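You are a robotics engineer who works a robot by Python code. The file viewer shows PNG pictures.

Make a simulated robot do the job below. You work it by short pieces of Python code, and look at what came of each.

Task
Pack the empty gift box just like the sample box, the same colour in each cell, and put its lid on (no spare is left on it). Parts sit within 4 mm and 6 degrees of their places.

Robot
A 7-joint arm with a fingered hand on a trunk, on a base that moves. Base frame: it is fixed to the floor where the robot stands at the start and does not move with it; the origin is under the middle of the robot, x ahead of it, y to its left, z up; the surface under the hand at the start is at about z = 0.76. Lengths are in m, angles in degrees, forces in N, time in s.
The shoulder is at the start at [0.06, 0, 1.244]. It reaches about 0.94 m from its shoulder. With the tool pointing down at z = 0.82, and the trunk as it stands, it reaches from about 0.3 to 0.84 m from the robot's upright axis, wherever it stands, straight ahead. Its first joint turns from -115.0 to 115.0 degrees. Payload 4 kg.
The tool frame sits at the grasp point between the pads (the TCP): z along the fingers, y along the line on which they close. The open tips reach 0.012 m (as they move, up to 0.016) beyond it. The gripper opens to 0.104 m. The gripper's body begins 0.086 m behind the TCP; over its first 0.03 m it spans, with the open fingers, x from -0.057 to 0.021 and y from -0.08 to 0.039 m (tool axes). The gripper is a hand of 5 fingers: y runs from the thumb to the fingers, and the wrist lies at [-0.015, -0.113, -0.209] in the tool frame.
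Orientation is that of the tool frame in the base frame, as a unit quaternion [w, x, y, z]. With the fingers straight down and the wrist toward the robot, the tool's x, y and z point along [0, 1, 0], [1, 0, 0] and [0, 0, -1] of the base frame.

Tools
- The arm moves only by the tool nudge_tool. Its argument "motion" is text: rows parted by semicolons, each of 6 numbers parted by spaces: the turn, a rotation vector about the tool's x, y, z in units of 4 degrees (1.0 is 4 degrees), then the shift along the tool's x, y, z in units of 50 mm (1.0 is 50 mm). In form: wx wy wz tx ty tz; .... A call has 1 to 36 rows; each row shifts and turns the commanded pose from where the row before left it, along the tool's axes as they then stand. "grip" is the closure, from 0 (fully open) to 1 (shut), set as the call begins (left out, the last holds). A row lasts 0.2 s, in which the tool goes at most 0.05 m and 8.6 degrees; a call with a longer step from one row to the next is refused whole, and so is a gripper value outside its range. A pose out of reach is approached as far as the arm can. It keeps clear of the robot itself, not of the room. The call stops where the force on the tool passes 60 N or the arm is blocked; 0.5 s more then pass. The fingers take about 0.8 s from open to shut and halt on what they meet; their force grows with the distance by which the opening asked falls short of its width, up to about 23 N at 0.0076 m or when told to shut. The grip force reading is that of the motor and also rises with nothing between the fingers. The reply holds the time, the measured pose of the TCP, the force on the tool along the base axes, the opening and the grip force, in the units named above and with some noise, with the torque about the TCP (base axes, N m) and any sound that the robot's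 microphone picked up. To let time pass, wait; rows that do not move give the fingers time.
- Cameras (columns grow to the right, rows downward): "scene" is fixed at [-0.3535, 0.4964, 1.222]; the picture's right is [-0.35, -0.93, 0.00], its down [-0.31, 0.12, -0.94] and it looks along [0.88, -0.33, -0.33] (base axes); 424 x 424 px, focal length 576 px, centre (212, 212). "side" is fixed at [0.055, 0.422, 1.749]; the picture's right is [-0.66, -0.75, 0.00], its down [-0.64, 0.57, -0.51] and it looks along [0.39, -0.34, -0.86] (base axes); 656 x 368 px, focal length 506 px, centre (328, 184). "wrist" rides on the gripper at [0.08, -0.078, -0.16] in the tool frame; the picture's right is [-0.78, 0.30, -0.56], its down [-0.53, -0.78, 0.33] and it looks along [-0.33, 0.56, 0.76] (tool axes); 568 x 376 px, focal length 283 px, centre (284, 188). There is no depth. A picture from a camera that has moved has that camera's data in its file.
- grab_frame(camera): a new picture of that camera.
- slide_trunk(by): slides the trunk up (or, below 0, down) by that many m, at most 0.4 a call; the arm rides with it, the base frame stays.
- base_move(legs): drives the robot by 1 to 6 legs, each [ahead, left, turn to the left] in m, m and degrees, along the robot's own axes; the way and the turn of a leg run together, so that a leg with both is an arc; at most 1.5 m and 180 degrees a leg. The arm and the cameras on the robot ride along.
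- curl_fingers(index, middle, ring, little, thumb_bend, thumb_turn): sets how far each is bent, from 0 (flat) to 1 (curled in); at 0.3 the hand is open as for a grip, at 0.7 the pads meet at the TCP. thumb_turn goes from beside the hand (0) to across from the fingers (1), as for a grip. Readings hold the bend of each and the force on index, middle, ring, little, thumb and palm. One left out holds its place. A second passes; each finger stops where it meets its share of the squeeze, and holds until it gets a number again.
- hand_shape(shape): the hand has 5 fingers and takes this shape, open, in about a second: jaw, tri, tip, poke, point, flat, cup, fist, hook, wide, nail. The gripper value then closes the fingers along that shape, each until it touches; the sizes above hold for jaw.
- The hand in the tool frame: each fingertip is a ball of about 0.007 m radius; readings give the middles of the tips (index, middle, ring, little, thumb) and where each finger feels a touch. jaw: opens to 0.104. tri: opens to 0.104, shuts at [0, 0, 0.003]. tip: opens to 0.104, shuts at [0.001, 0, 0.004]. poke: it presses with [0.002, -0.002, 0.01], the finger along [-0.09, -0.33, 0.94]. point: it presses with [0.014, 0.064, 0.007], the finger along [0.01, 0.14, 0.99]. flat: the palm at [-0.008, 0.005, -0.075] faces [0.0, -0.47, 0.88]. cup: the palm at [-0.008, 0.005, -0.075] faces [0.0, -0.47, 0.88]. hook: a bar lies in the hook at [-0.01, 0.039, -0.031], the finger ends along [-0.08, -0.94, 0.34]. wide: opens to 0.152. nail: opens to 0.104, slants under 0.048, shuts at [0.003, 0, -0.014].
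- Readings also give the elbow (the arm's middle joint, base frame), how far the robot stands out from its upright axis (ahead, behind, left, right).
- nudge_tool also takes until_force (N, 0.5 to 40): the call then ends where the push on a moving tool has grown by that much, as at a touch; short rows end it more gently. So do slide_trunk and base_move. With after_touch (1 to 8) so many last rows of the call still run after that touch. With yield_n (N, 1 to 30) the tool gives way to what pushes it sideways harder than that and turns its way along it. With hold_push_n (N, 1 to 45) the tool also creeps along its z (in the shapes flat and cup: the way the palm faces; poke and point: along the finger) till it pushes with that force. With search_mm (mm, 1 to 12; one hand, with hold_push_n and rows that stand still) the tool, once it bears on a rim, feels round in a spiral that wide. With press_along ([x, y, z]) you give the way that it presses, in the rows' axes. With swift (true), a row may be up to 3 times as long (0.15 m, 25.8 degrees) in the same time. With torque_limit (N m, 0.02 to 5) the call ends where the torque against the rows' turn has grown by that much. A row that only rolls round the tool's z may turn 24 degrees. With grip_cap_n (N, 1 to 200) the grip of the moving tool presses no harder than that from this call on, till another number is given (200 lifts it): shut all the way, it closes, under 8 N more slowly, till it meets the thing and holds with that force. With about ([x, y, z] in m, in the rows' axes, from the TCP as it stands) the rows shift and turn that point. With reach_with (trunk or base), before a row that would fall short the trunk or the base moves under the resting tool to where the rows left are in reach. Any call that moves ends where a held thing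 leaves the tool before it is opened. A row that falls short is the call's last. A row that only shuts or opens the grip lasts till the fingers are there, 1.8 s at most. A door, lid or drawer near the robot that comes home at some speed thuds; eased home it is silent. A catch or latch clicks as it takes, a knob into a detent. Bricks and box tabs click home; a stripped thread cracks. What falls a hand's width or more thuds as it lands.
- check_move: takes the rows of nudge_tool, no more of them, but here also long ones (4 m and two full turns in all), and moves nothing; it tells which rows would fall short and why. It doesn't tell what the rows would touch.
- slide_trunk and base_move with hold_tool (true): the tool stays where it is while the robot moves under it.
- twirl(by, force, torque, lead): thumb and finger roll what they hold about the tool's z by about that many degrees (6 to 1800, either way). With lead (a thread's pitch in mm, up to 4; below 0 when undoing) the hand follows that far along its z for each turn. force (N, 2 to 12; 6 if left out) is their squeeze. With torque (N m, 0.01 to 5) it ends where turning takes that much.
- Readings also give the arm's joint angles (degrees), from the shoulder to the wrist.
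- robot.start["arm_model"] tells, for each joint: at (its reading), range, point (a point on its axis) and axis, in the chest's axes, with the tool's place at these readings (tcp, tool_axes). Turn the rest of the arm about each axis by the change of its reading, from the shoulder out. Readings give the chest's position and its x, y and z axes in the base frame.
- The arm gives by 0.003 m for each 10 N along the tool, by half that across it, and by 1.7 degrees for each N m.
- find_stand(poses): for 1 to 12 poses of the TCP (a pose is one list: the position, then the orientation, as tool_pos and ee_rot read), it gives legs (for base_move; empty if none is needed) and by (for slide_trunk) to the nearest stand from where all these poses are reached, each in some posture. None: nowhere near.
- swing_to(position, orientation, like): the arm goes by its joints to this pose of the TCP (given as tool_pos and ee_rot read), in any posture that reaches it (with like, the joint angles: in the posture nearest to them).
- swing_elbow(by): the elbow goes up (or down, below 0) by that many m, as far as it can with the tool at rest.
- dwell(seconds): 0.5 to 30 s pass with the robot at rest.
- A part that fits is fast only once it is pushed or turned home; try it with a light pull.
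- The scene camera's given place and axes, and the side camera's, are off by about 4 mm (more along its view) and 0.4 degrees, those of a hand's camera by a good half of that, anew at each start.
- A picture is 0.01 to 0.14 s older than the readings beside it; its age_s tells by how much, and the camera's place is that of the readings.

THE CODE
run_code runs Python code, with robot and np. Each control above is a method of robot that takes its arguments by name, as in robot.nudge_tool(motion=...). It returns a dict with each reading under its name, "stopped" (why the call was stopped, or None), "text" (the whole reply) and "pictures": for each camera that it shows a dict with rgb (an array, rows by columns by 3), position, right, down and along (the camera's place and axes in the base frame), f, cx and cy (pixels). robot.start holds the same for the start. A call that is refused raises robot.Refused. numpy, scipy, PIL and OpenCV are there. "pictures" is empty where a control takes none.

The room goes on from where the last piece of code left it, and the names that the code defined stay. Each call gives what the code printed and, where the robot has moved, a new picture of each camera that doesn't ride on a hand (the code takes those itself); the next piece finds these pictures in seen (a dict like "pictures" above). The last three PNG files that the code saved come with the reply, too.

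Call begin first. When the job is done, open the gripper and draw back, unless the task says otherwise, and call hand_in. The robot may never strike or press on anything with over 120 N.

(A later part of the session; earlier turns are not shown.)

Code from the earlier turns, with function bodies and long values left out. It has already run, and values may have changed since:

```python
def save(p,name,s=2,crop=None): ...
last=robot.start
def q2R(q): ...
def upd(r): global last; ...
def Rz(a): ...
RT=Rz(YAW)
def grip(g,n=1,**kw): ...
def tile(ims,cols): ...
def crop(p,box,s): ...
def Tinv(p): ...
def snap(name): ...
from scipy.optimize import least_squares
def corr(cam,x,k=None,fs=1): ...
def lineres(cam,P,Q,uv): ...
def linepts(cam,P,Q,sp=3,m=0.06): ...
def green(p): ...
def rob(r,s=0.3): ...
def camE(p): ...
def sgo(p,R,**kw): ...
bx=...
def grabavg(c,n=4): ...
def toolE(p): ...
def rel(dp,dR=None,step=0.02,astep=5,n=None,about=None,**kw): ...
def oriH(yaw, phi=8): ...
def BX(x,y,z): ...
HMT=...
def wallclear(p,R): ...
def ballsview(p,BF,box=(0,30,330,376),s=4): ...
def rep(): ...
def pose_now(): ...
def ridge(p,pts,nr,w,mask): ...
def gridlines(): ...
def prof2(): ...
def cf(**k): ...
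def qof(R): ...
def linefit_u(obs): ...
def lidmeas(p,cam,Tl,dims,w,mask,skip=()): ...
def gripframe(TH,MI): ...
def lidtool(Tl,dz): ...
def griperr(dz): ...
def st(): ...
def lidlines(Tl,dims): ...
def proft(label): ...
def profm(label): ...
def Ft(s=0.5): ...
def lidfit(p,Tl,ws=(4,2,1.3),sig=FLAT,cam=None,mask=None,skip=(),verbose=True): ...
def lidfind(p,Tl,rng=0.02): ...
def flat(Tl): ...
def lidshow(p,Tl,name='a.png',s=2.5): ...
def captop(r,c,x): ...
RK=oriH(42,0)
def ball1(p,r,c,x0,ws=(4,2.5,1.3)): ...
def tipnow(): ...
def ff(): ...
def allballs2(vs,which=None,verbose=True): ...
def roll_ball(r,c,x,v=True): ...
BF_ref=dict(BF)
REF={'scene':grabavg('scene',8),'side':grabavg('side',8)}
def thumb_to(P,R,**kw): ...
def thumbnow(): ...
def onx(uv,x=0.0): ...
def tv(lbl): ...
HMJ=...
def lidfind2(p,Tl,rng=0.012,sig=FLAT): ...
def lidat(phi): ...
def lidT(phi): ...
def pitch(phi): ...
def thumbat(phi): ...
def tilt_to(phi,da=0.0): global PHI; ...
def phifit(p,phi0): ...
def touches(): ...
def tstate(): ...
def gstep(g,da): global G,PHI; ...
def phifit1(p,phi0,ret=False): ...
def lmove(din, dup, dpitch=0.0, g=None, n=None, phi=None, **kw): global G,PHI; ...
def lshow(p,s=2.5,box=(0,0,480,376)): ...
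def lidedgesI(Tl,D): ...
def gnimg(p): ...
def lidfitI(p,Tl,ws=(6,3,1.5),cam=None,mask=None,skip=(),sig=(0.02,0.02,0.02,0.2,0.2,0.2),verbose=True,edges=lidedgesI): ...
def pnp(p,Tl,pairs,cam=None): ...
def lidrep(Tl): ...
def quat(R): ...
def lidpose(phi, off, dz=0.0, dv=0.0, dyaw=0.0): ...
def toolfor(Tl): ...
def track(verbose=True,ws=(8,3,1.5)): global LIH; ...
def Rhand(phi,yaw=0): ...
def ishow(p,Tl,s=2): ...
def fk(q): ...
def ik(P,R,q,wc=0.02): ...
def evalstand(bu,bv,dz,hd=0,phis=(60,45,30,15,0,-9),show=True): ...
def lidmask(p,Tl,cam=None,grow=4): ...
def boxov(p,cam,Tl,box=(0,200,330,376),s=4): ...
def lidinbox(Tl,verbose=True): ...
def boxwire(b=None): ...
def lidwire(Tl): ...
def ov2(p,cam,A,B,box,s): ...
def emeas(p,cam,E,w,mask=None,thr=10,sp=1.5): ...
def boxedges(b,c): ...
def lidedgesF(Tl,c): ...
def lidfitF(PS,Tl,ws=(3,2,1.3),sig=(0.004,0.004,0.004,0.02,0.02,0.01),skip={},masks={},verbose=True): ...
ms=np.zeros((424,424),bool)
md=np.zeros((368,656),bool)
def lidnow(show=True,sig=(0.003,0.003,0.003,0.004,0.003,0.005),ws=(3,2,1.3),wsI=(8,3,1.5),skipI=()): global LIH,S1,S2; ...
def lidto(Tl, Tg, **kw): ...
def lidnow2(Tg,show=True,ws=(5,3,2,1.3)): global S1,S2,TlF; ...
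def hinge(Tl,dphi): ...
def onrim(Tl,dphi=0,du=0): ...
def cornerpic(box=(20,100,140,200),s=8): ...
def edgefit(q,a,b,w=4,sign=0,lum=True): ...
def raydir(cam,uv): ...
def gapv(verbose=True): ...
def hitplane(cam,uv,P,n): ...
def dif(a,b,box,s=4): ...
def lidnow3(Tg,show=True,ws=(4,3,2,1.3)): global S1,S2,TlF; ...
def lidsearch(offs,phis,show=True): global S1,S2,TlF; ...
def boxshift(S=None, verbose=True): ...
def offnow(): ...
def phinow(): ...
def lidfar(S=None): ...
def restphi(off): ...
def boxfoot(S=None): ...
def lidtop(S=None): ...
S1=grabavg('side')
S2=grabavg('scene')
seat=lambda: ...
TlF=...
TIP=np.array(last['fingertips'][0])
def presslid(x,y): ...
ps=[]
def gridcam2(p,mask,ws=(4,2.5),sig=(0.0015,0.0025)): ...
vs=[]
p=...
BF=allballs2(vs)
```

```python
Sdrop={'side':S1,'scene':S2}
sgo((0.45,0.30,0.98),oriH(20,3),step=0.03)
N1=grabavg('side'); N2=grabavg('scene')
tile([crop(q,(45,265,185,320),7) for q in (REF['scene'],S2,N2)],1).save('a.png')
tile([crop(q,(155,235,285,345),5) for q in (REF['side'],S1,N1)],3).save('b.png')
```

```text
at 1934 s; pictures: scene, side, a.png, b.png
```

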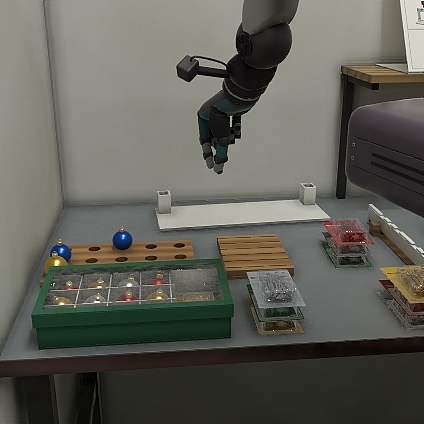

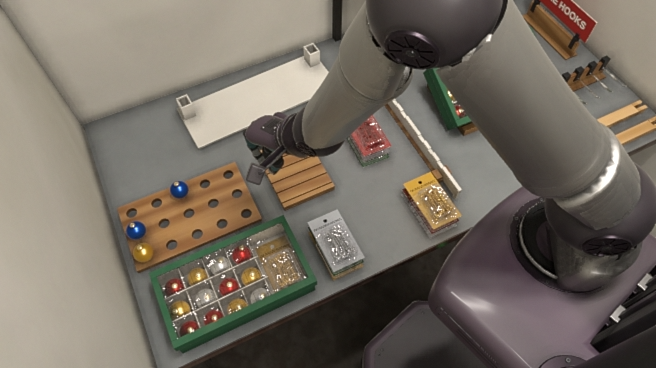

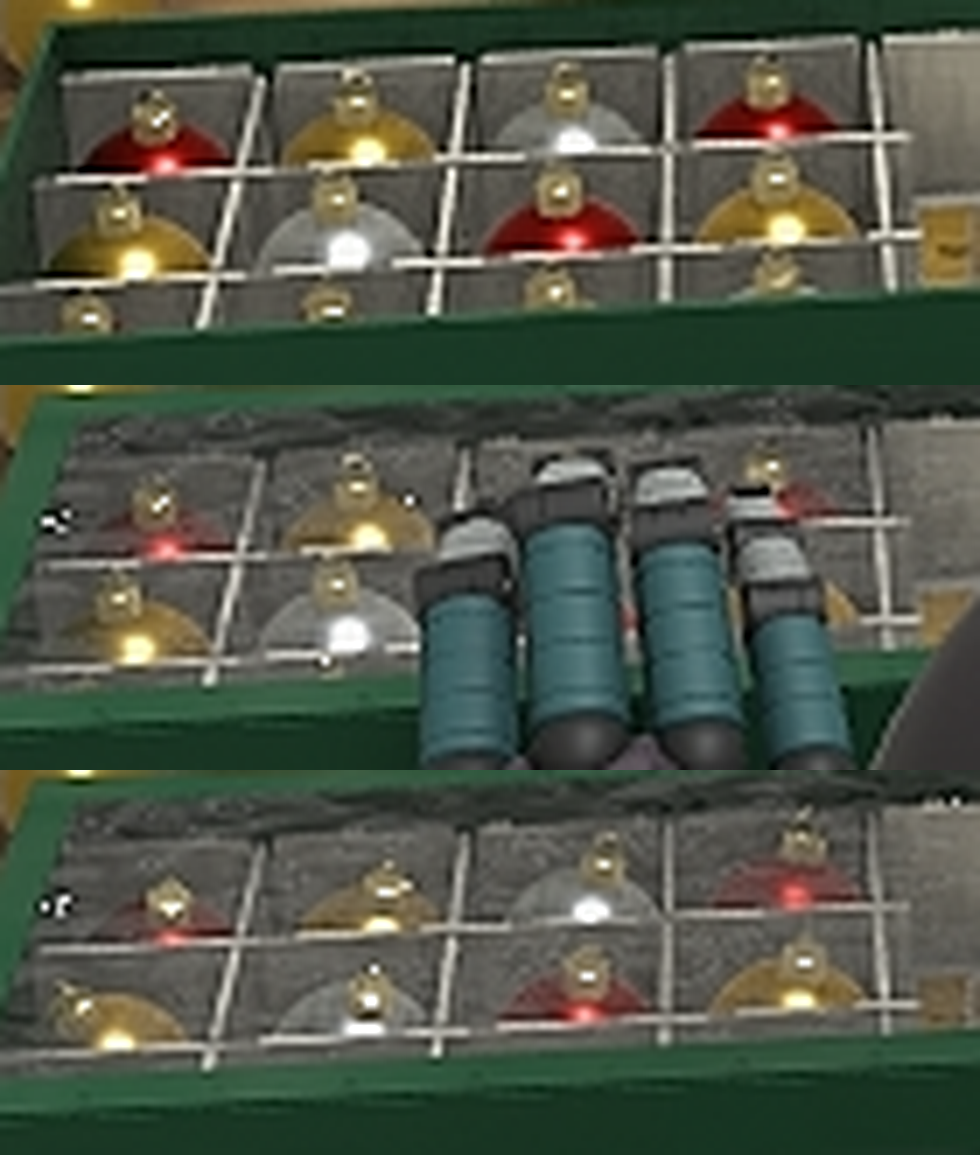

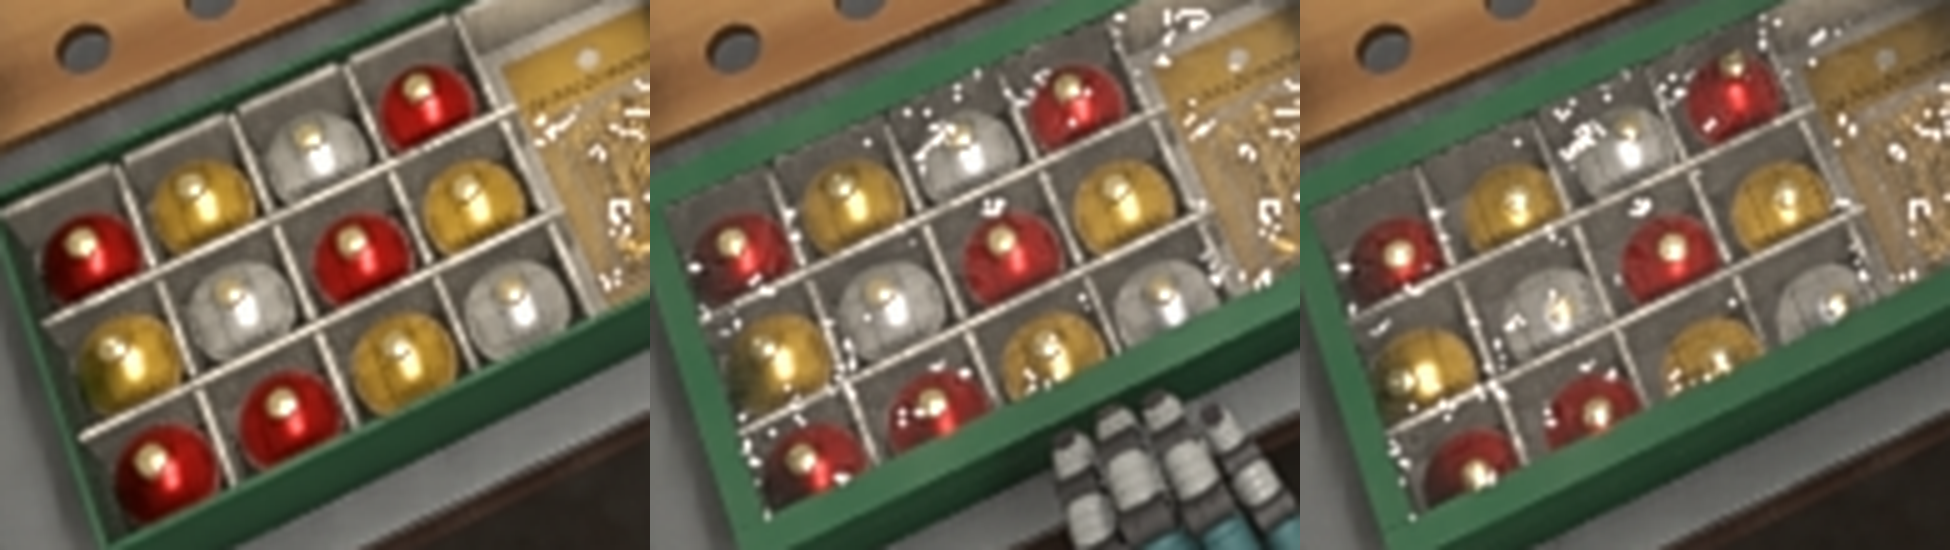

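```python
upd(robot.hand_shape(shape='jaw')); grip(0.2,2,grip_cap_n=200); print(last['fingertips'])
RH=oriH(0.8,-30); FT=np.array(last['fingertips'])
def fingers(p=None):
    p,Tp=pose_now(); gridcam2(p,HMJ); Tp=toolE(p); F=Tp[0]+np.array(last['fingertips'])@Tp[1].T
    return p,(F-BX(0,0,0))@Rz(bx[2])
mid=(FT[0]+FT[1])/2
def hookpos(x,z,y=0.0): return BX(x,y,z)-RT.T@RH@mid
print(hookpos(0.0771+0.016,0.79),wallclear(hookpos(0.0771+0.016,0.79),RH))
sgo(hookpos(0.0771+0.018,0.90),RH,step=0.03,astep=4); print(last['joint angles'])
sgo(hookpos(0.0771+0.018,0.835),RH,step=0.015)
p,F=fingers(); print((F*1000).round(1)); save(p,'a.png')
```

```text
[[0.0064, 0.0497, 0.0045], [-0.0114, 0.048, 0.0041], [-0.0278, 0.0503, 0.0011], [-0.0434, 0.0506, -0.0148], [0.0001, -0.0489, 0.003]]
[0.3921 0.4366 0.8181] [np.float64(0.175), np.float64(0.162), np.float64(0.187), np.float64(0.075), np.float64(0.147), np.float64(0.159), np.float64(0.179), np.float64(0.219)]
[-49.6, 60.3, -24.0, 80.2, 23.7, 39.9, 34.8]
  grid [ 0.28 -0.82 -1.12] res 0.31 203
[[ 96.    9.1 832.5]
 [ 94.7  -8.7 833.7]
 [ 98.1 -25.1 835.2]
 [106.2 -40.8 848.8]
 [ 11.4   3.2 883.2]]
at 1940 s; pictures: scene, side, a.png
```

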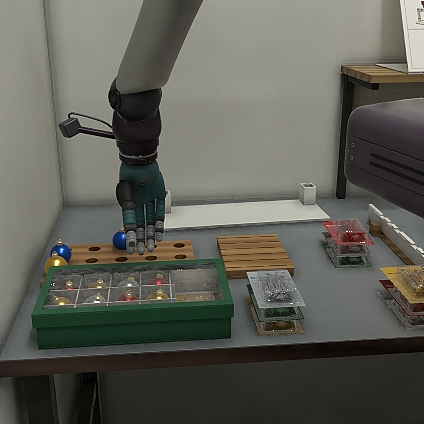

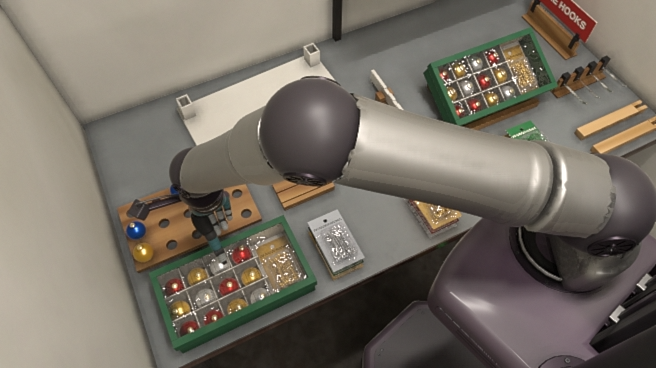

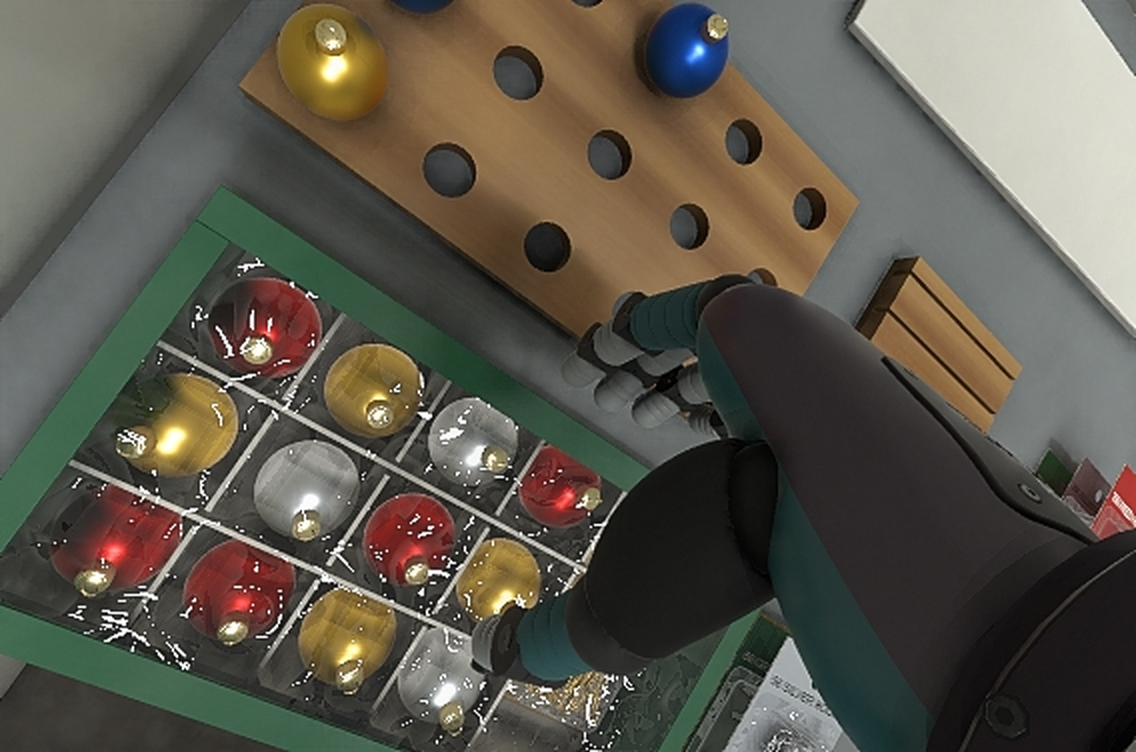

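```python
r=rel((-0.002,0,-0.0445),step=0.004,until_force=2.5)
p,F=fingers(); print((F*1000).round(1),last['finger forces'])
r=rel((0.087-F[:2,0].min(),0,0.788-F[:2,2].mean()),step=0.001)
for k in range(8):
    p,F=fingers(); f=last['finger forces']; print((F[:2]*1000).round(1).tolist(),f)
    if max(f[:4])>0.25 or F[:2,0].min()<0.0838: break
    rel((-0.0007,0,0),step=0.0004)
save(p,'a.png'); print(boxfoot())
```

```text
grid [-0.64 -0.92 -0.45] res 0.32 214
[[ 94.1   8.7 787.6]
 [ 92.8  -9.1 788.8]
 [ 96.2 -25.5 790.2]
 [104.3 -41.2 803.8]
 [  9.5   2.8 838.2]] [0.0, 0.0, 0.1, 0.1, 0.0, 0.0]
  grid [-0.13 -0.33 -0.95] res 0.37 216
[[88.3, 9.0, 787.5], [86.9, -8.8, 788.6]] [0.1, 0.0, 0.0, 0.0, 0.1, 0.0]
  grid [-0.11 -0.4  -0.89] res 0.36 223
[[87.8, 9.2, 787.5], [86.5, -8.6, 788.7]] [0.0, 0.1, 0.0, 0.1, 0.0, 0.0]
  grid [-0.14 -0.34 -0.94] res 0.37 221
[[87.8, 9.2, 787.5], [86.5, -8.6, 788.7]] [0.1, 0.1, 0.1, 0.0, 0.1, 0.0]
  grid [-0.25 -0.76 -0.17] res 0.34 209
[[86.3, 9.4, 787.5], [84.9, -8.4, 788.7]] [0.1, 0.1, 0.1, 0.0, 0.1, 0.0]
  grid [-0.19 -0.76 -0.08] res 0.34 204
[[86.4, 9.4, 787.5], [85.0, -8.3, 788.7]] [0.1, 0.0, 0.0, 0.0, 0.1, 0.0]
  grid [-0.31 -1.13 -0.68] res 0.36 215
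[[84.9, 9.6, 786.7], [83.6, -8.2, 787.9]] [0.1, 0.1, 0.0, 0.0, 0.0, 0.0]
[ 0.3  -0.13]
at 1951 s; pictures: scene, side, a.png
```

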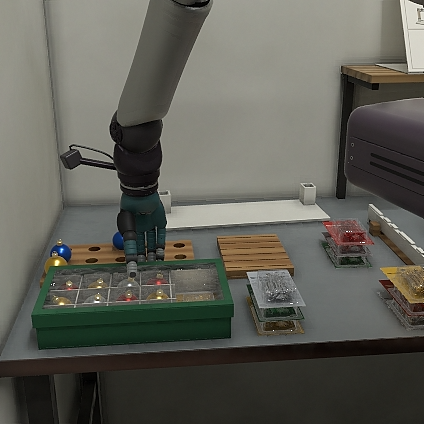

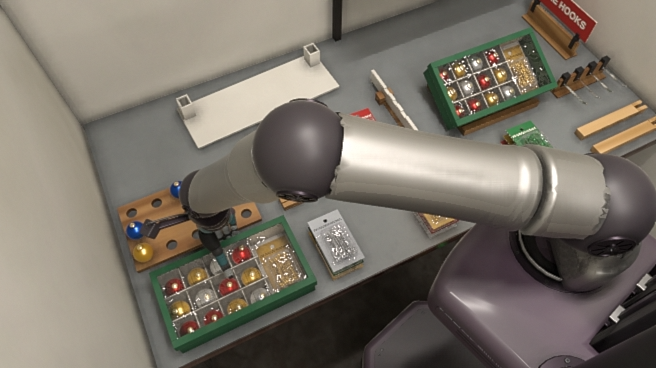

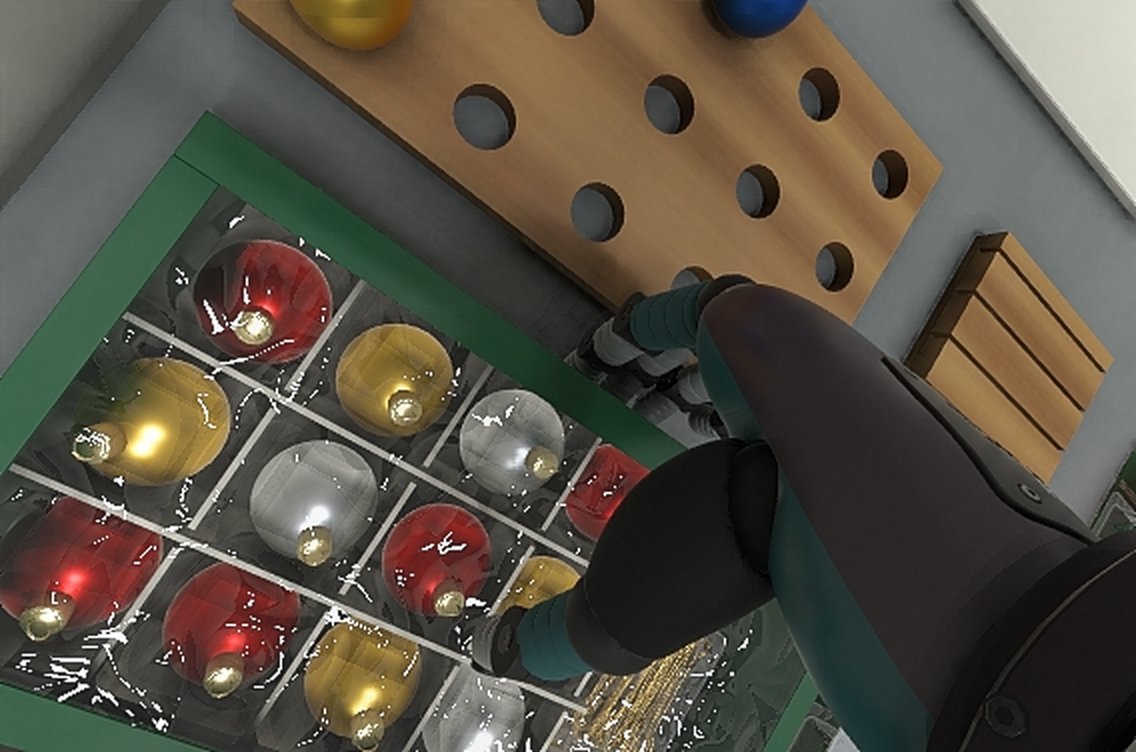

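```python
for k in range(3):
    rel((-0.0006,0,0),step=0.0003); f=last['finger forces']; print(f)
    if max(f[:4])>0.2: break
ims=[]
for k in range(4):
    rel((0,0,0.003),step=0.0007); p,F=fingers(); S=grabavg('scene'); print((F[:2]*1000).round(1).tolist(),last['finger forces'],boxfoot(S)); ims.append(crop(S,(25,235,245,360),3))
    if max(last['finger forces'][:4])>1.5: break
tile(ims,2).save('a.png'); save(p,'b.png')
```

```text
[0.0, 0.4, 0.0, 0.1, 0.0, 0.1]
  grid [ 0.33 -0.3  -1.36] res 0.36 209
[[84.1, 9.3, 789.7], [82.7, -8.5, 790.9]] [0.2, 0.4, 0.1, 0.0, 0.0, 0.0] [ 0.29 -0.11]
  grid [-0.   -0.73 -1.28] res 0.31 217
[[84.8, 9.5, 792.7], [83.4, -8.3, 793.9]] [0.0, 0.2, 0.0, 0.0, 0.0, 0.1] [ 0.28 -0.05]
  grid [ 1.05 -0.41 -0.99] res 0.33 219
[[84.3, 9.2, 795.0], [83.0, -8.6, 796.2]] [0.3, 0.6, 0.1, 0.1, 0.0, 0.0] [0.36 0.12]
  grid [ 0.1  -0.73 -0.89] res 0.33 199
[[84.7, 9.0, 798.7], [83.3, -8.8, 799.9]] [0.1, 0.0, 0.0, 0.0, 0.1, 0.1] [0.39 0.17]
at 1959 s; pictures: scene, side, a.png, b.png
```

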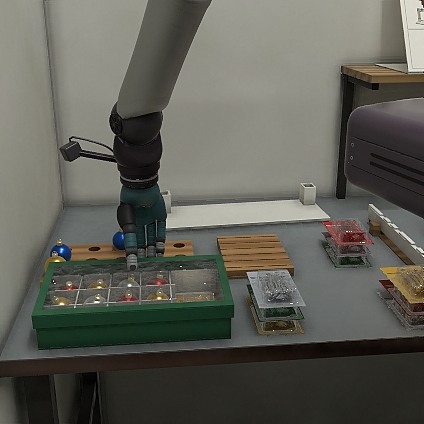

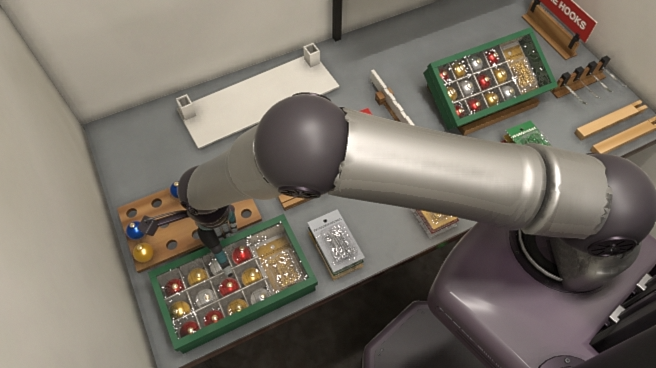

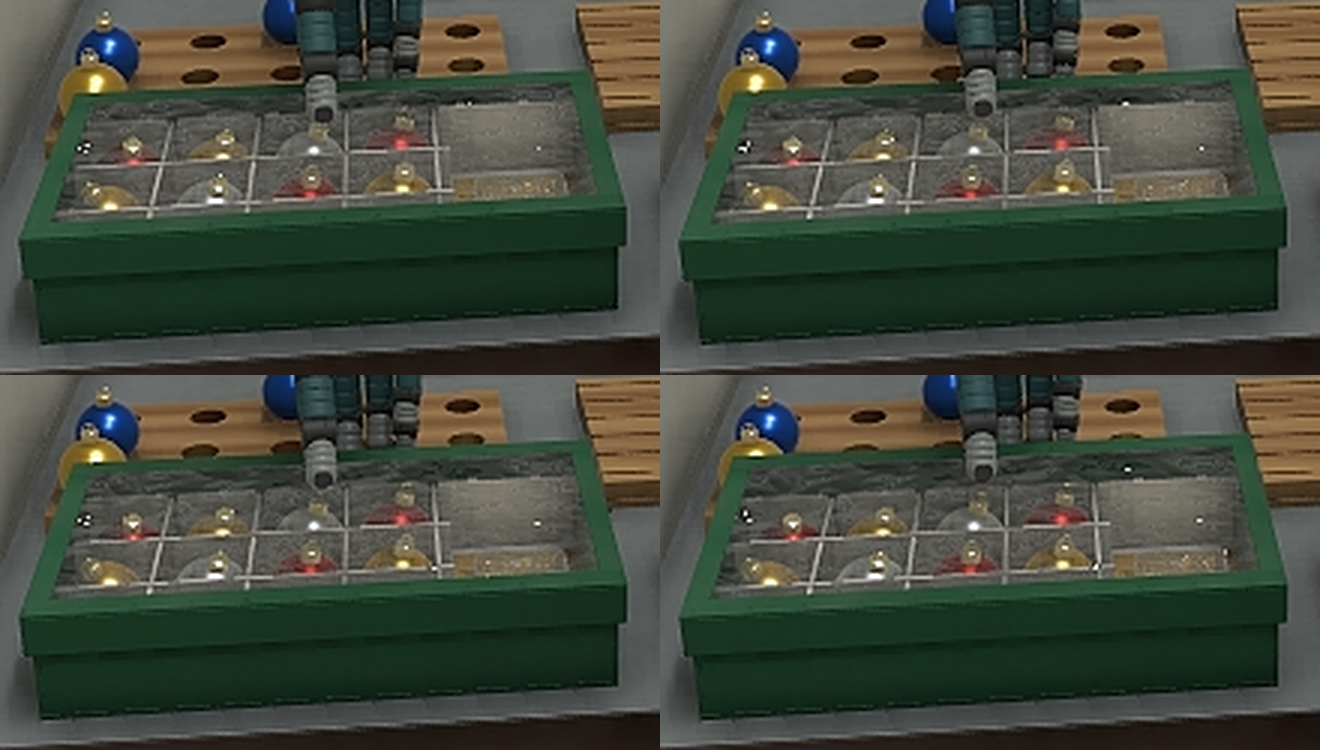

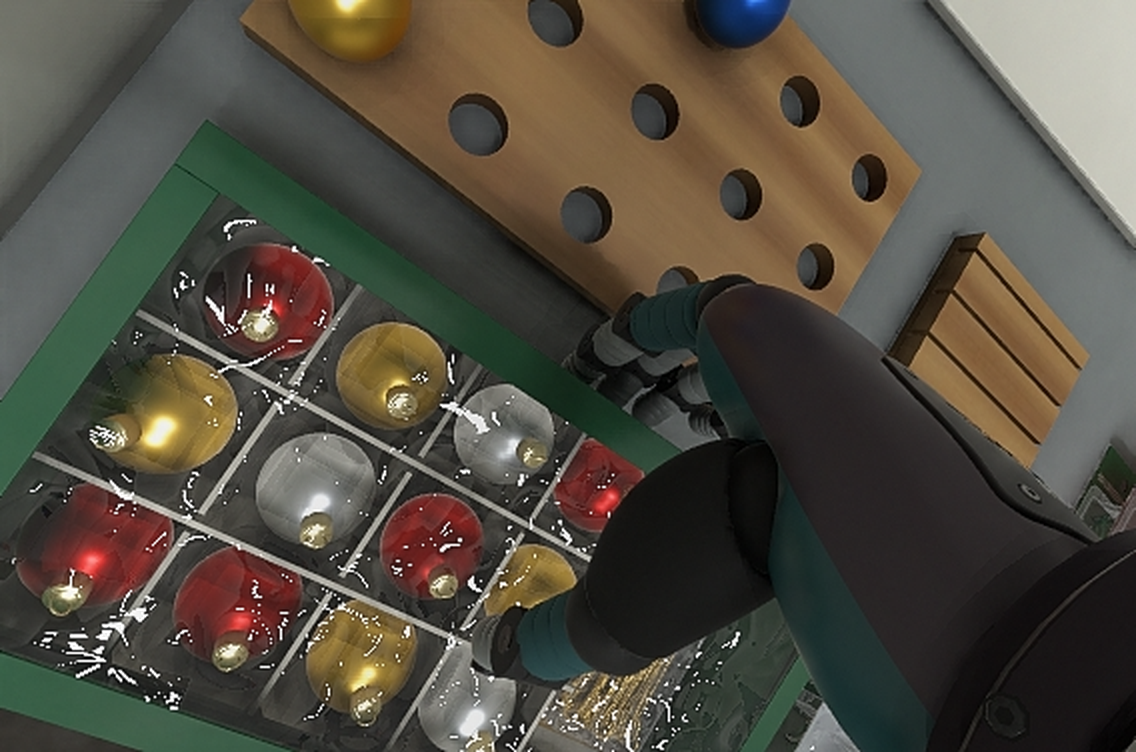

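```python
ims=[]
def stp(d,step=0.0008):
    global p,F
    rel(d,step=step); p,F=fingers(); S=grabavg('scene'); print((F[:2]*1000).round(1).tolist(),last['finger forces'],boxfoot(S),lidtop(S)); ims.append(crop(S,(25,235,245,360),3))
stp((0,0,0.012)); stp((0,0,0.008)); stp((-0.0015,0,0.006)); stp((-0.005,0,0.001))
tile(ims,2).save('a.png'); save(p,'b.png')
```

```text
grid [ 1.17 -0.3  -1.92] res 0.30 210
[[85.1, 9.5, 810.5], [83.7, -8.3, 811.7]] [0.2, 0.0, 0.0, 0.0, 0.0, 0.0] [0.39 0.19] [256, 247]
  grid [ 0.34 -0.42 -1.27] res 0.32 207
[[83.8, 8.6, 819.4], [83.4, -9.1, 819.1]] [0.0, 0.1, 0.0, 0.0, 0.0, 0.0] [0.41 0.2 ] [255, 247]
  grid [ 0.36 -0.31 -1.39] res 0.28 196
[[82.8, 9.2, 825.8], [82.4, -8.6, 825.5]] [0.0, 0.0, 0.0, 0.1, 0.0, 0.0] [0.36 0.19] [256, 247]
  grid [ 0.48 -0.93 -0.77] res 0.31 200
[[77.4, 9.3, 827.5], [77.1, -8.5, 827.2]] [0.1, 0.1, 0.0, 0.0, 0.1, 0.0] [0.38 0.21] [257, 247]
at 1970 s; pictures: scene, side, a.png, b.png
```

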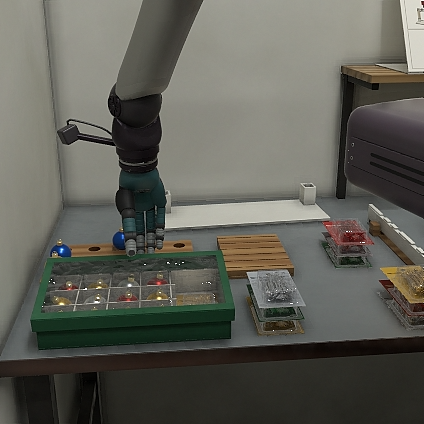

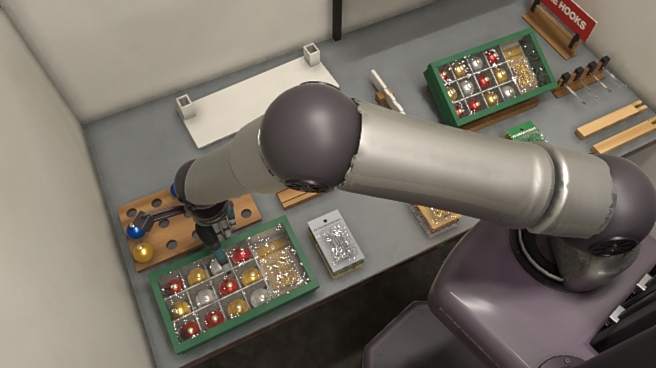

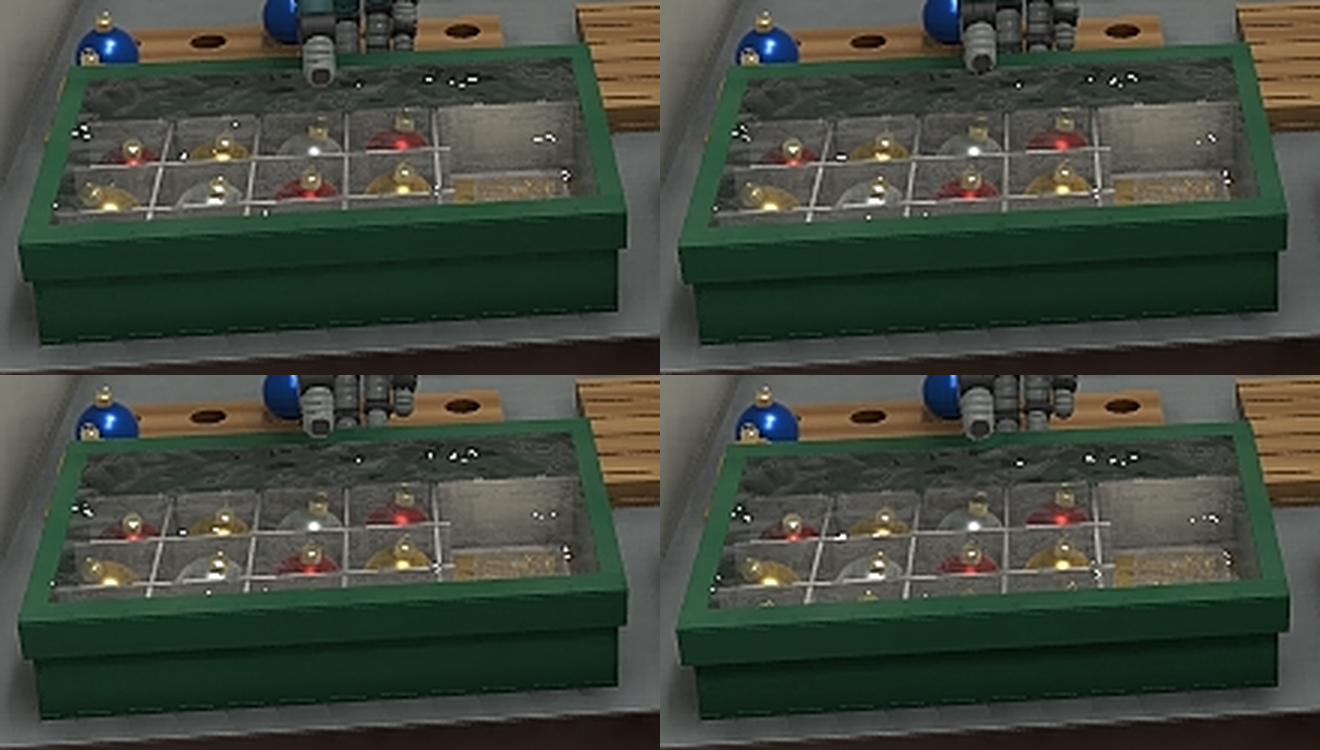

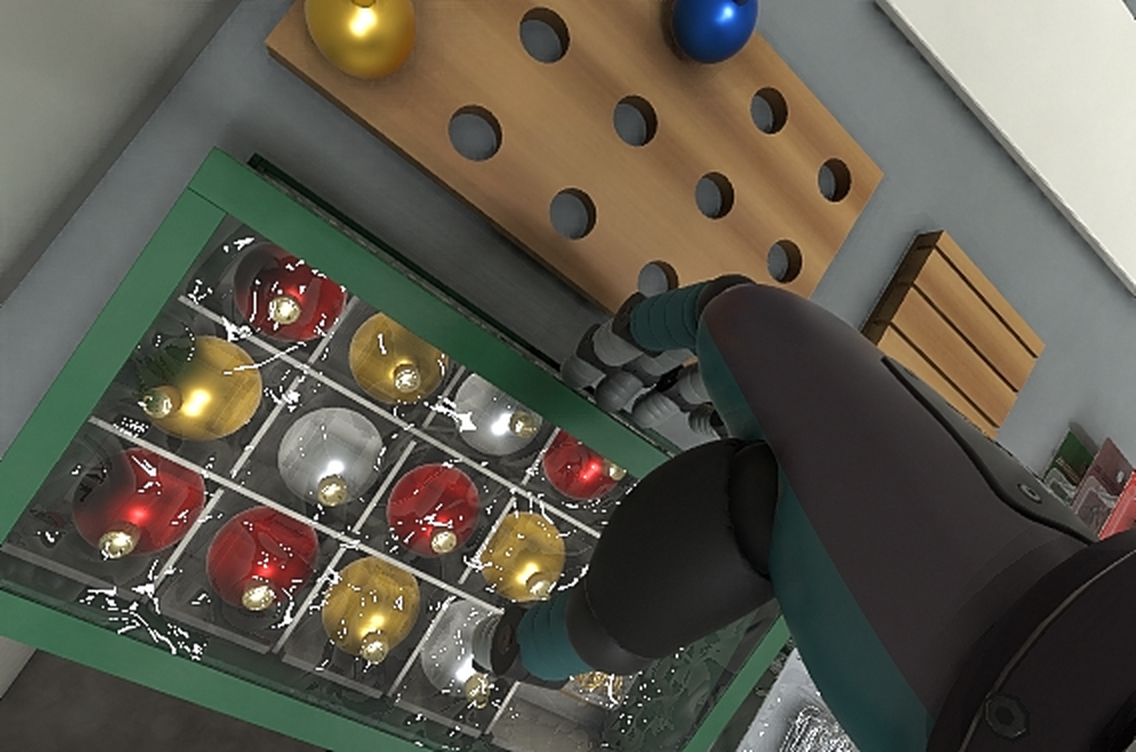

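```python
ims=[]
stp((-0.018,0,0),step=0.0012); stp((-0.018,0,0),step=0.0012)
rel((0.006,0,0.002),step=0.002); rel((0,0,0.05),step=0.015)
sgo((0.50,0.28,0.98),oriH(0,0),step=0.03,astep=4)
ms0,md0=ms.copy(),md.copy(); ms[:]=False; md[:]=False
p,o=lidsearch(np.arange(0.036,0.056,0.002),(-11,-10)); boxshift(S1)
```

```text
grid [ 0.32 -0.63 -0.65] res 0.33 178
[[60.6, 8.5, 827.5], [60.2, -9.3, 827.1]] [0.0, 0.0, 0.0, 0.1, 0.1, 0.1] [ 0.28 -0.46] [261, 247]
  grid [ 1.04 -0.72 -0.5 ] res 0.34 126
numpy/_core/fromnumeric.py:3860: RuntimeWarning: Mean of empty slice.
  return _methods._mean(a, axis=axis, dtype=dtype,
numpy/_core/_methods.py:144: RuntimeWarning: invalid value encountered in scalar divide
  ret = ret.dtype.type(ret / rcount)
[[43.3, 9.5, 827.6], [43.0, -8.3, 827.3]] [0.0, 0.0, 0.0, 0.0, 0.1, 0.0] [  nan -0.19] [266, 247]
[(517, np.float64(0.042), -10), (488, np.float64(0.042), -11), (477, np.float64(0.044000000000000004), -10)]
  fitF [-0.5  0.7 -0.7] [ 0.   -0.27 -0.  ]
     side {'f': (101, -0.07), 'l': (55, -0.08), 'r': (54, -0.2), 'nb': (97, 0.21), 'wf': (87, -0.33), 'wn': (97, 0.37)}
     scene {'l': (48, 0.04), 'r': (45, 0.04), 'nl': (7, -0.5), 'nr': (7, -0.2), 'nb': (140, 0.18)}
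  corners {'FL': [-42.3, 0.7, -0.4], 'FR': [-42.5, 0.7, -0.4], 'NL': [-39.7, 0.8, -29.1], 'NR': [-39.9, 0.8, -29.1]}
  phi -10.3 thumb in lid (in,v,up) [ 257.4 -156.7  144.4] thumb [0.4486 0.2788 0.9764] f [0.1, 0.0, 0.0, 0.0, 0.1, 0.1]
  box far rim shift mm [-0.3  -0.23]
at 1983 s; pictures: scene, side, a.png, b.png
```

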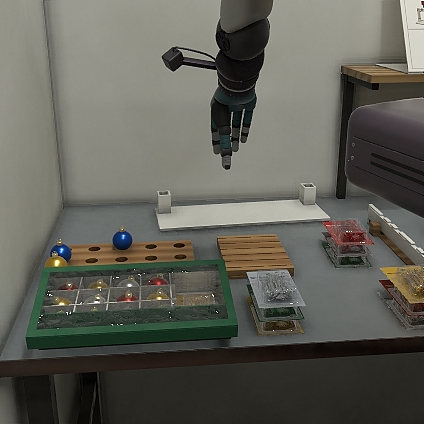

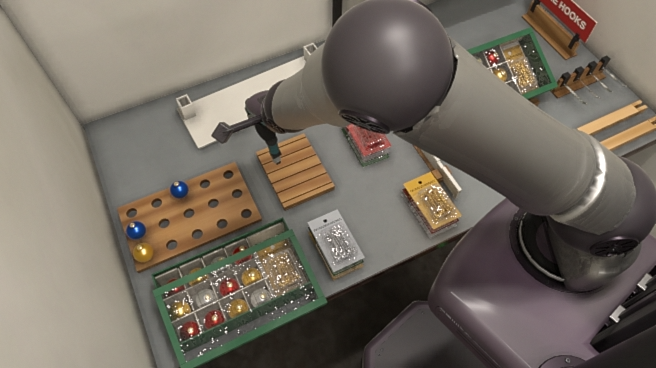

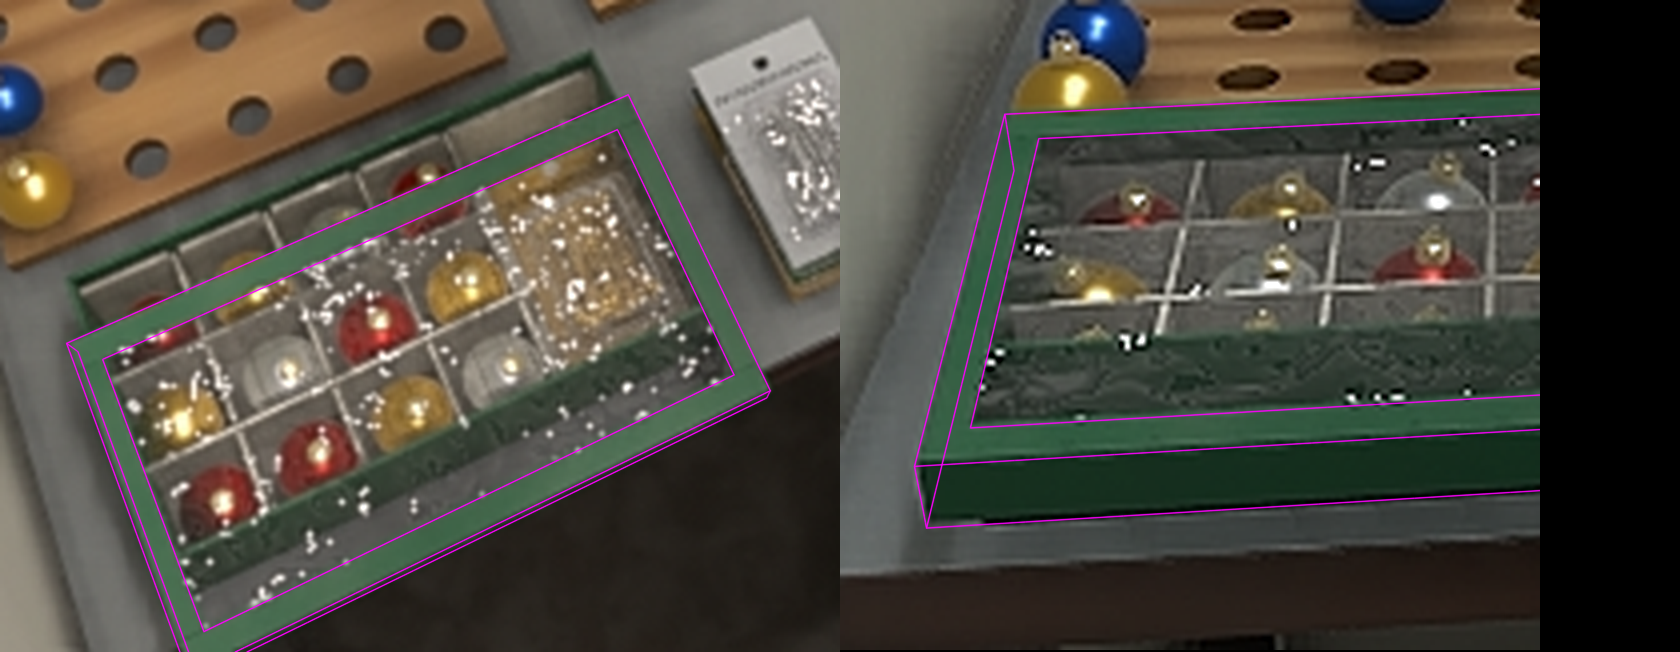

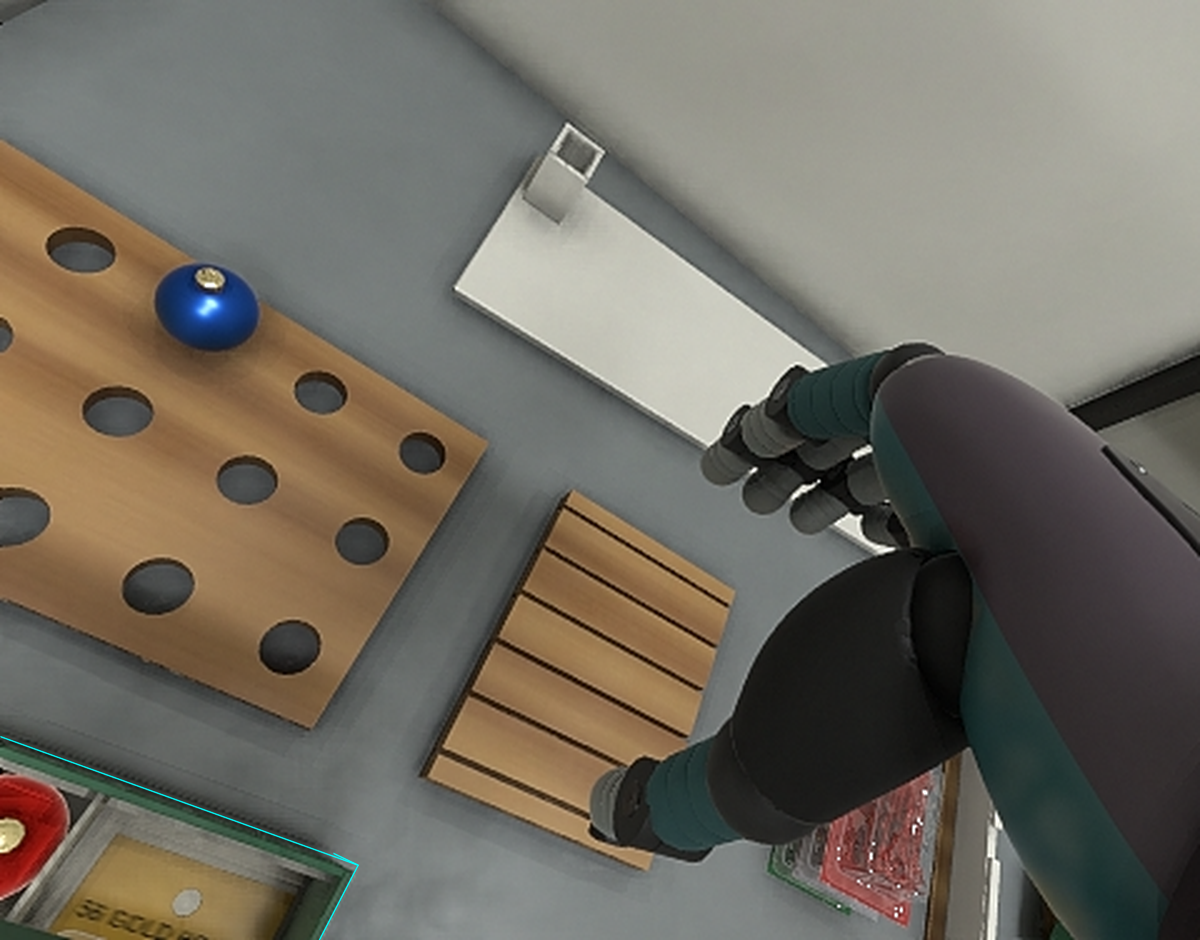

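```python
for nm,uv,z in (('tray FR',(488,440),0.778),('tray NR',(313,726),0.778),('rack FL',(572,490),0.778),('rack FR',(735,594),0.778),('plate NL',(455,290),0.766),('plate N',(700,447),0.766),('plate N2',(880,553),0.766)):
    print(nm,hitplane(p['cam'],np.array(uv)/2.5,np.array([0,0,z]),np.array([0,0,1.])).round(3))
ms[:]=ms0; md[:]=md0; Tlid=TlF
mv=RT@np.array([-0.10,0.0,0]); r=upd(robot.base_move(legs=[[mv[0],mv[1],0]])); print(r['stopped'],last['robot x, y, heading'])
r=upd(robot.slide_trunk(by=-0.30,hold_tool=True)); print(r['stopped'],last['joint angles'],last['chest position'])
grip(0.48,2)
r=sgo((0.30,0.43,1.0),oriH(0.8,45),step=0.03,astep=4); print(last['joint angles'],Tinv(last['elbow']).round(3))
r=sgo((0.22,0.435,0.95),oriH(0.8,72),step=0.03,astep=3); print(last['joint angles'],Tinv(last['elbow']).round(3))
```

```text
tray FR [0.619 0.334 0.778]
tray NR [0.458 0.332 0.778]
rack FL [0.621 0.28  0.778]
rack FR [0.621 0.156 0.778]
plate NL [0.7   0.396 0.766]
plate N [0.71  0.211 0.766]
plate N2 [0.728 0.035 0.766]
None [-0.0974, 0.0273, 0.1]
None [-70.4, 21.0, -62.3, 93.3, 0.9, 43.4, 30.3] [-0.096, 0.026, 0.9413]
[-88.6, 25.1, -38.2, 103.6, -82.7, 58.9, 123.3] [-0.079  0.158  1.258]
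[-99.1, 46.2, -35.8, 110.1, -89.5, 83.6, 151.6] [-0.15   0.244  1.184]
at 1998 s; pictures: scene, side
```

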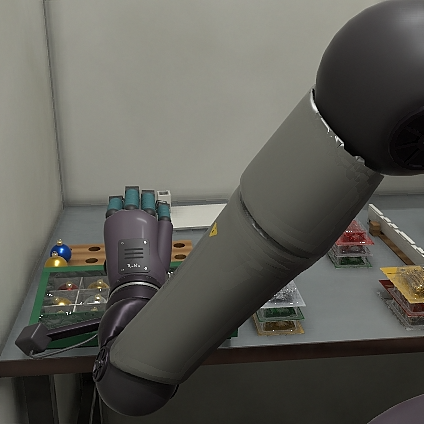

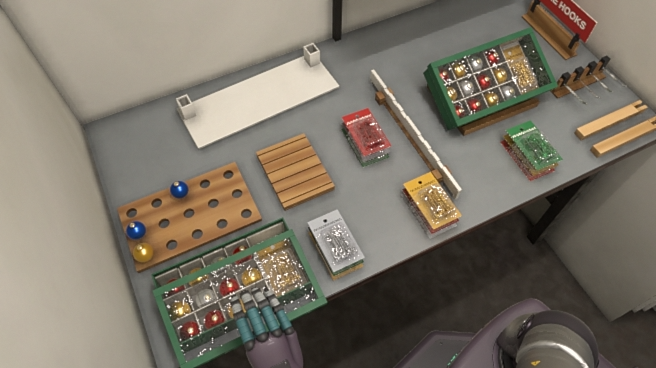

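```python
r=sgo((0.32,0.40,1.03),oriH(0.8,40),step=0.03,astep=4)
r=sgo((0.48,0.15,1.08),oriH(0.8,25),step=0.03,astep=4); q=np.array(last['joint angles']); print(q)
like=[q[0],q[1],q[2],q[3],q[4]+180 if q[4]<0 else q[4]-180,-q[5],q[6]-180 if q[6]>0 else q[6]+180]; print(like)
r=upd(robot.swing_to(position=last['tool_pos'],orientation=last['ee_rot'],like=[float(x) for x in like])); print(r['stopped'],last['joint angles'],Tinv(last['tool_pos']))
```

```text
[-57.    2.2 -54.7  99.7 -38.   23.2  45.7]
[np.float64(-57.0), np.float64(2.2), np.float64(-54.7), np.float64(99.7), np.float64(142.0), np.float64(-23.2), np.float64(-134.3)]
None [-50.0, 2.1, -47.4, 99.5, 140.7, -23.7, -133.4] [0.4828 0.1499 1.0803]
at 2008 s; pictures: scene, side
```

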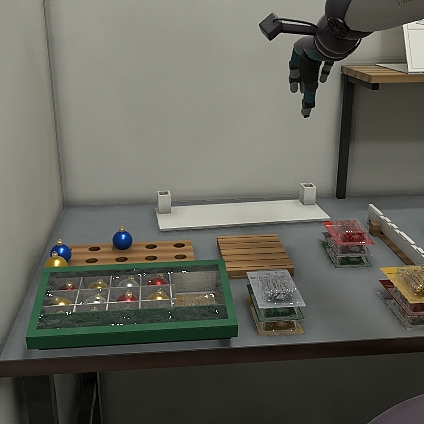

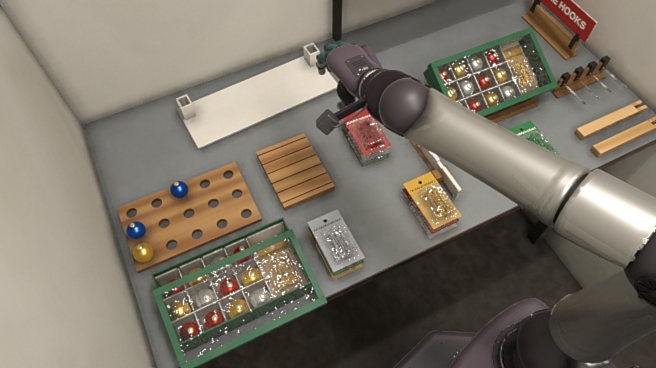

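```python
RL=q2R([0.593,0.514,0.47,0.404]); print((RT.T@RL).round(3))
r=sgo((0.32,0.40,1.02),oriH(0.8,45),step=0.03,astep=4); print(last['joint angles'],Tinv(last['elbow']).round(3))
r=sgo((0.21,0.435,0.95),oriH(0.8,72),step=0.03,astep=3); print(last['joint angles'],Tinv(last['elbow']).round(3))
TH=np.array(last['fingertips'][4])
r=thumb_to((0.185,0.4343,0.86),RL,step=0.02,astep=2); print(last['joint angles'],Tinv(last['elbow']).round(3))
if last['joint angles'][5]<-106:
    upd(robot.swing_elbow(by=-0.04)); print(last['joint angles'],Tinv(last['elbow']).round(3))
r=thumb_to((0.185,0.4343,0.777),RL,step=0.015,astep=2); print(last['joint angles'],Tinv(last['elbow']).round(3))
p,o=lidnow3(Tlid)
```

```text
[[-0.036 -0.035  0.999]
 [ 0.989  0.141  0.04 ]
 [-0.142  0.989  0.03 ]]
[-77.8, 17.1, -27.1, 107.0, 90.6, -61.9, -58.0] [-0.049  0.117  1.273]
[-91.7, 42.0, -24.4, 110.1, 86.6, -91.4, -29.6] [-0.112  0.241  1.197]
[-94.2, 63.7, -26.3, 107.2, 86.2, -104.5, -22.2] [-0.149  0.314  1.094]
[-94.0, 77.8, -25.0, 99.0, 93.3, -104.5, -16.9] [-0.159  0.338  1.01 ]
  fitF [ 0.   0.  -0.1] [0.01 0.18 0.04]
     side {'f': (99, -0.08), 'l': (55, -0.08), 'r': (54, -0.14), 'nb': (47, 0.39), 'wf': (88, -0.26), 'wn': (48, 0.28)}
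     scene {'l': (48, 0.04), 'nl': (8, -0.51), 'nb': (49, 0.16)}
  corners {'FL': [-42.4, 0.8, -0.7], 'FR': [-42.3, 0.8, -0.7], 'NL': [-39.9, 0.8, -28.9], 'NR': [-39.9, 0.8, -28.9]}
  phi -10.1 thumb in lid (in,v,up) [-36.8   2.6  -4.9] thumb [0.1834 0.4344 0.7774] f [0.1, 0.0, 0.0, 0.1, 0.1, 0.0]
at 2018 s; pictures: scene, side, a.png, b.png
```

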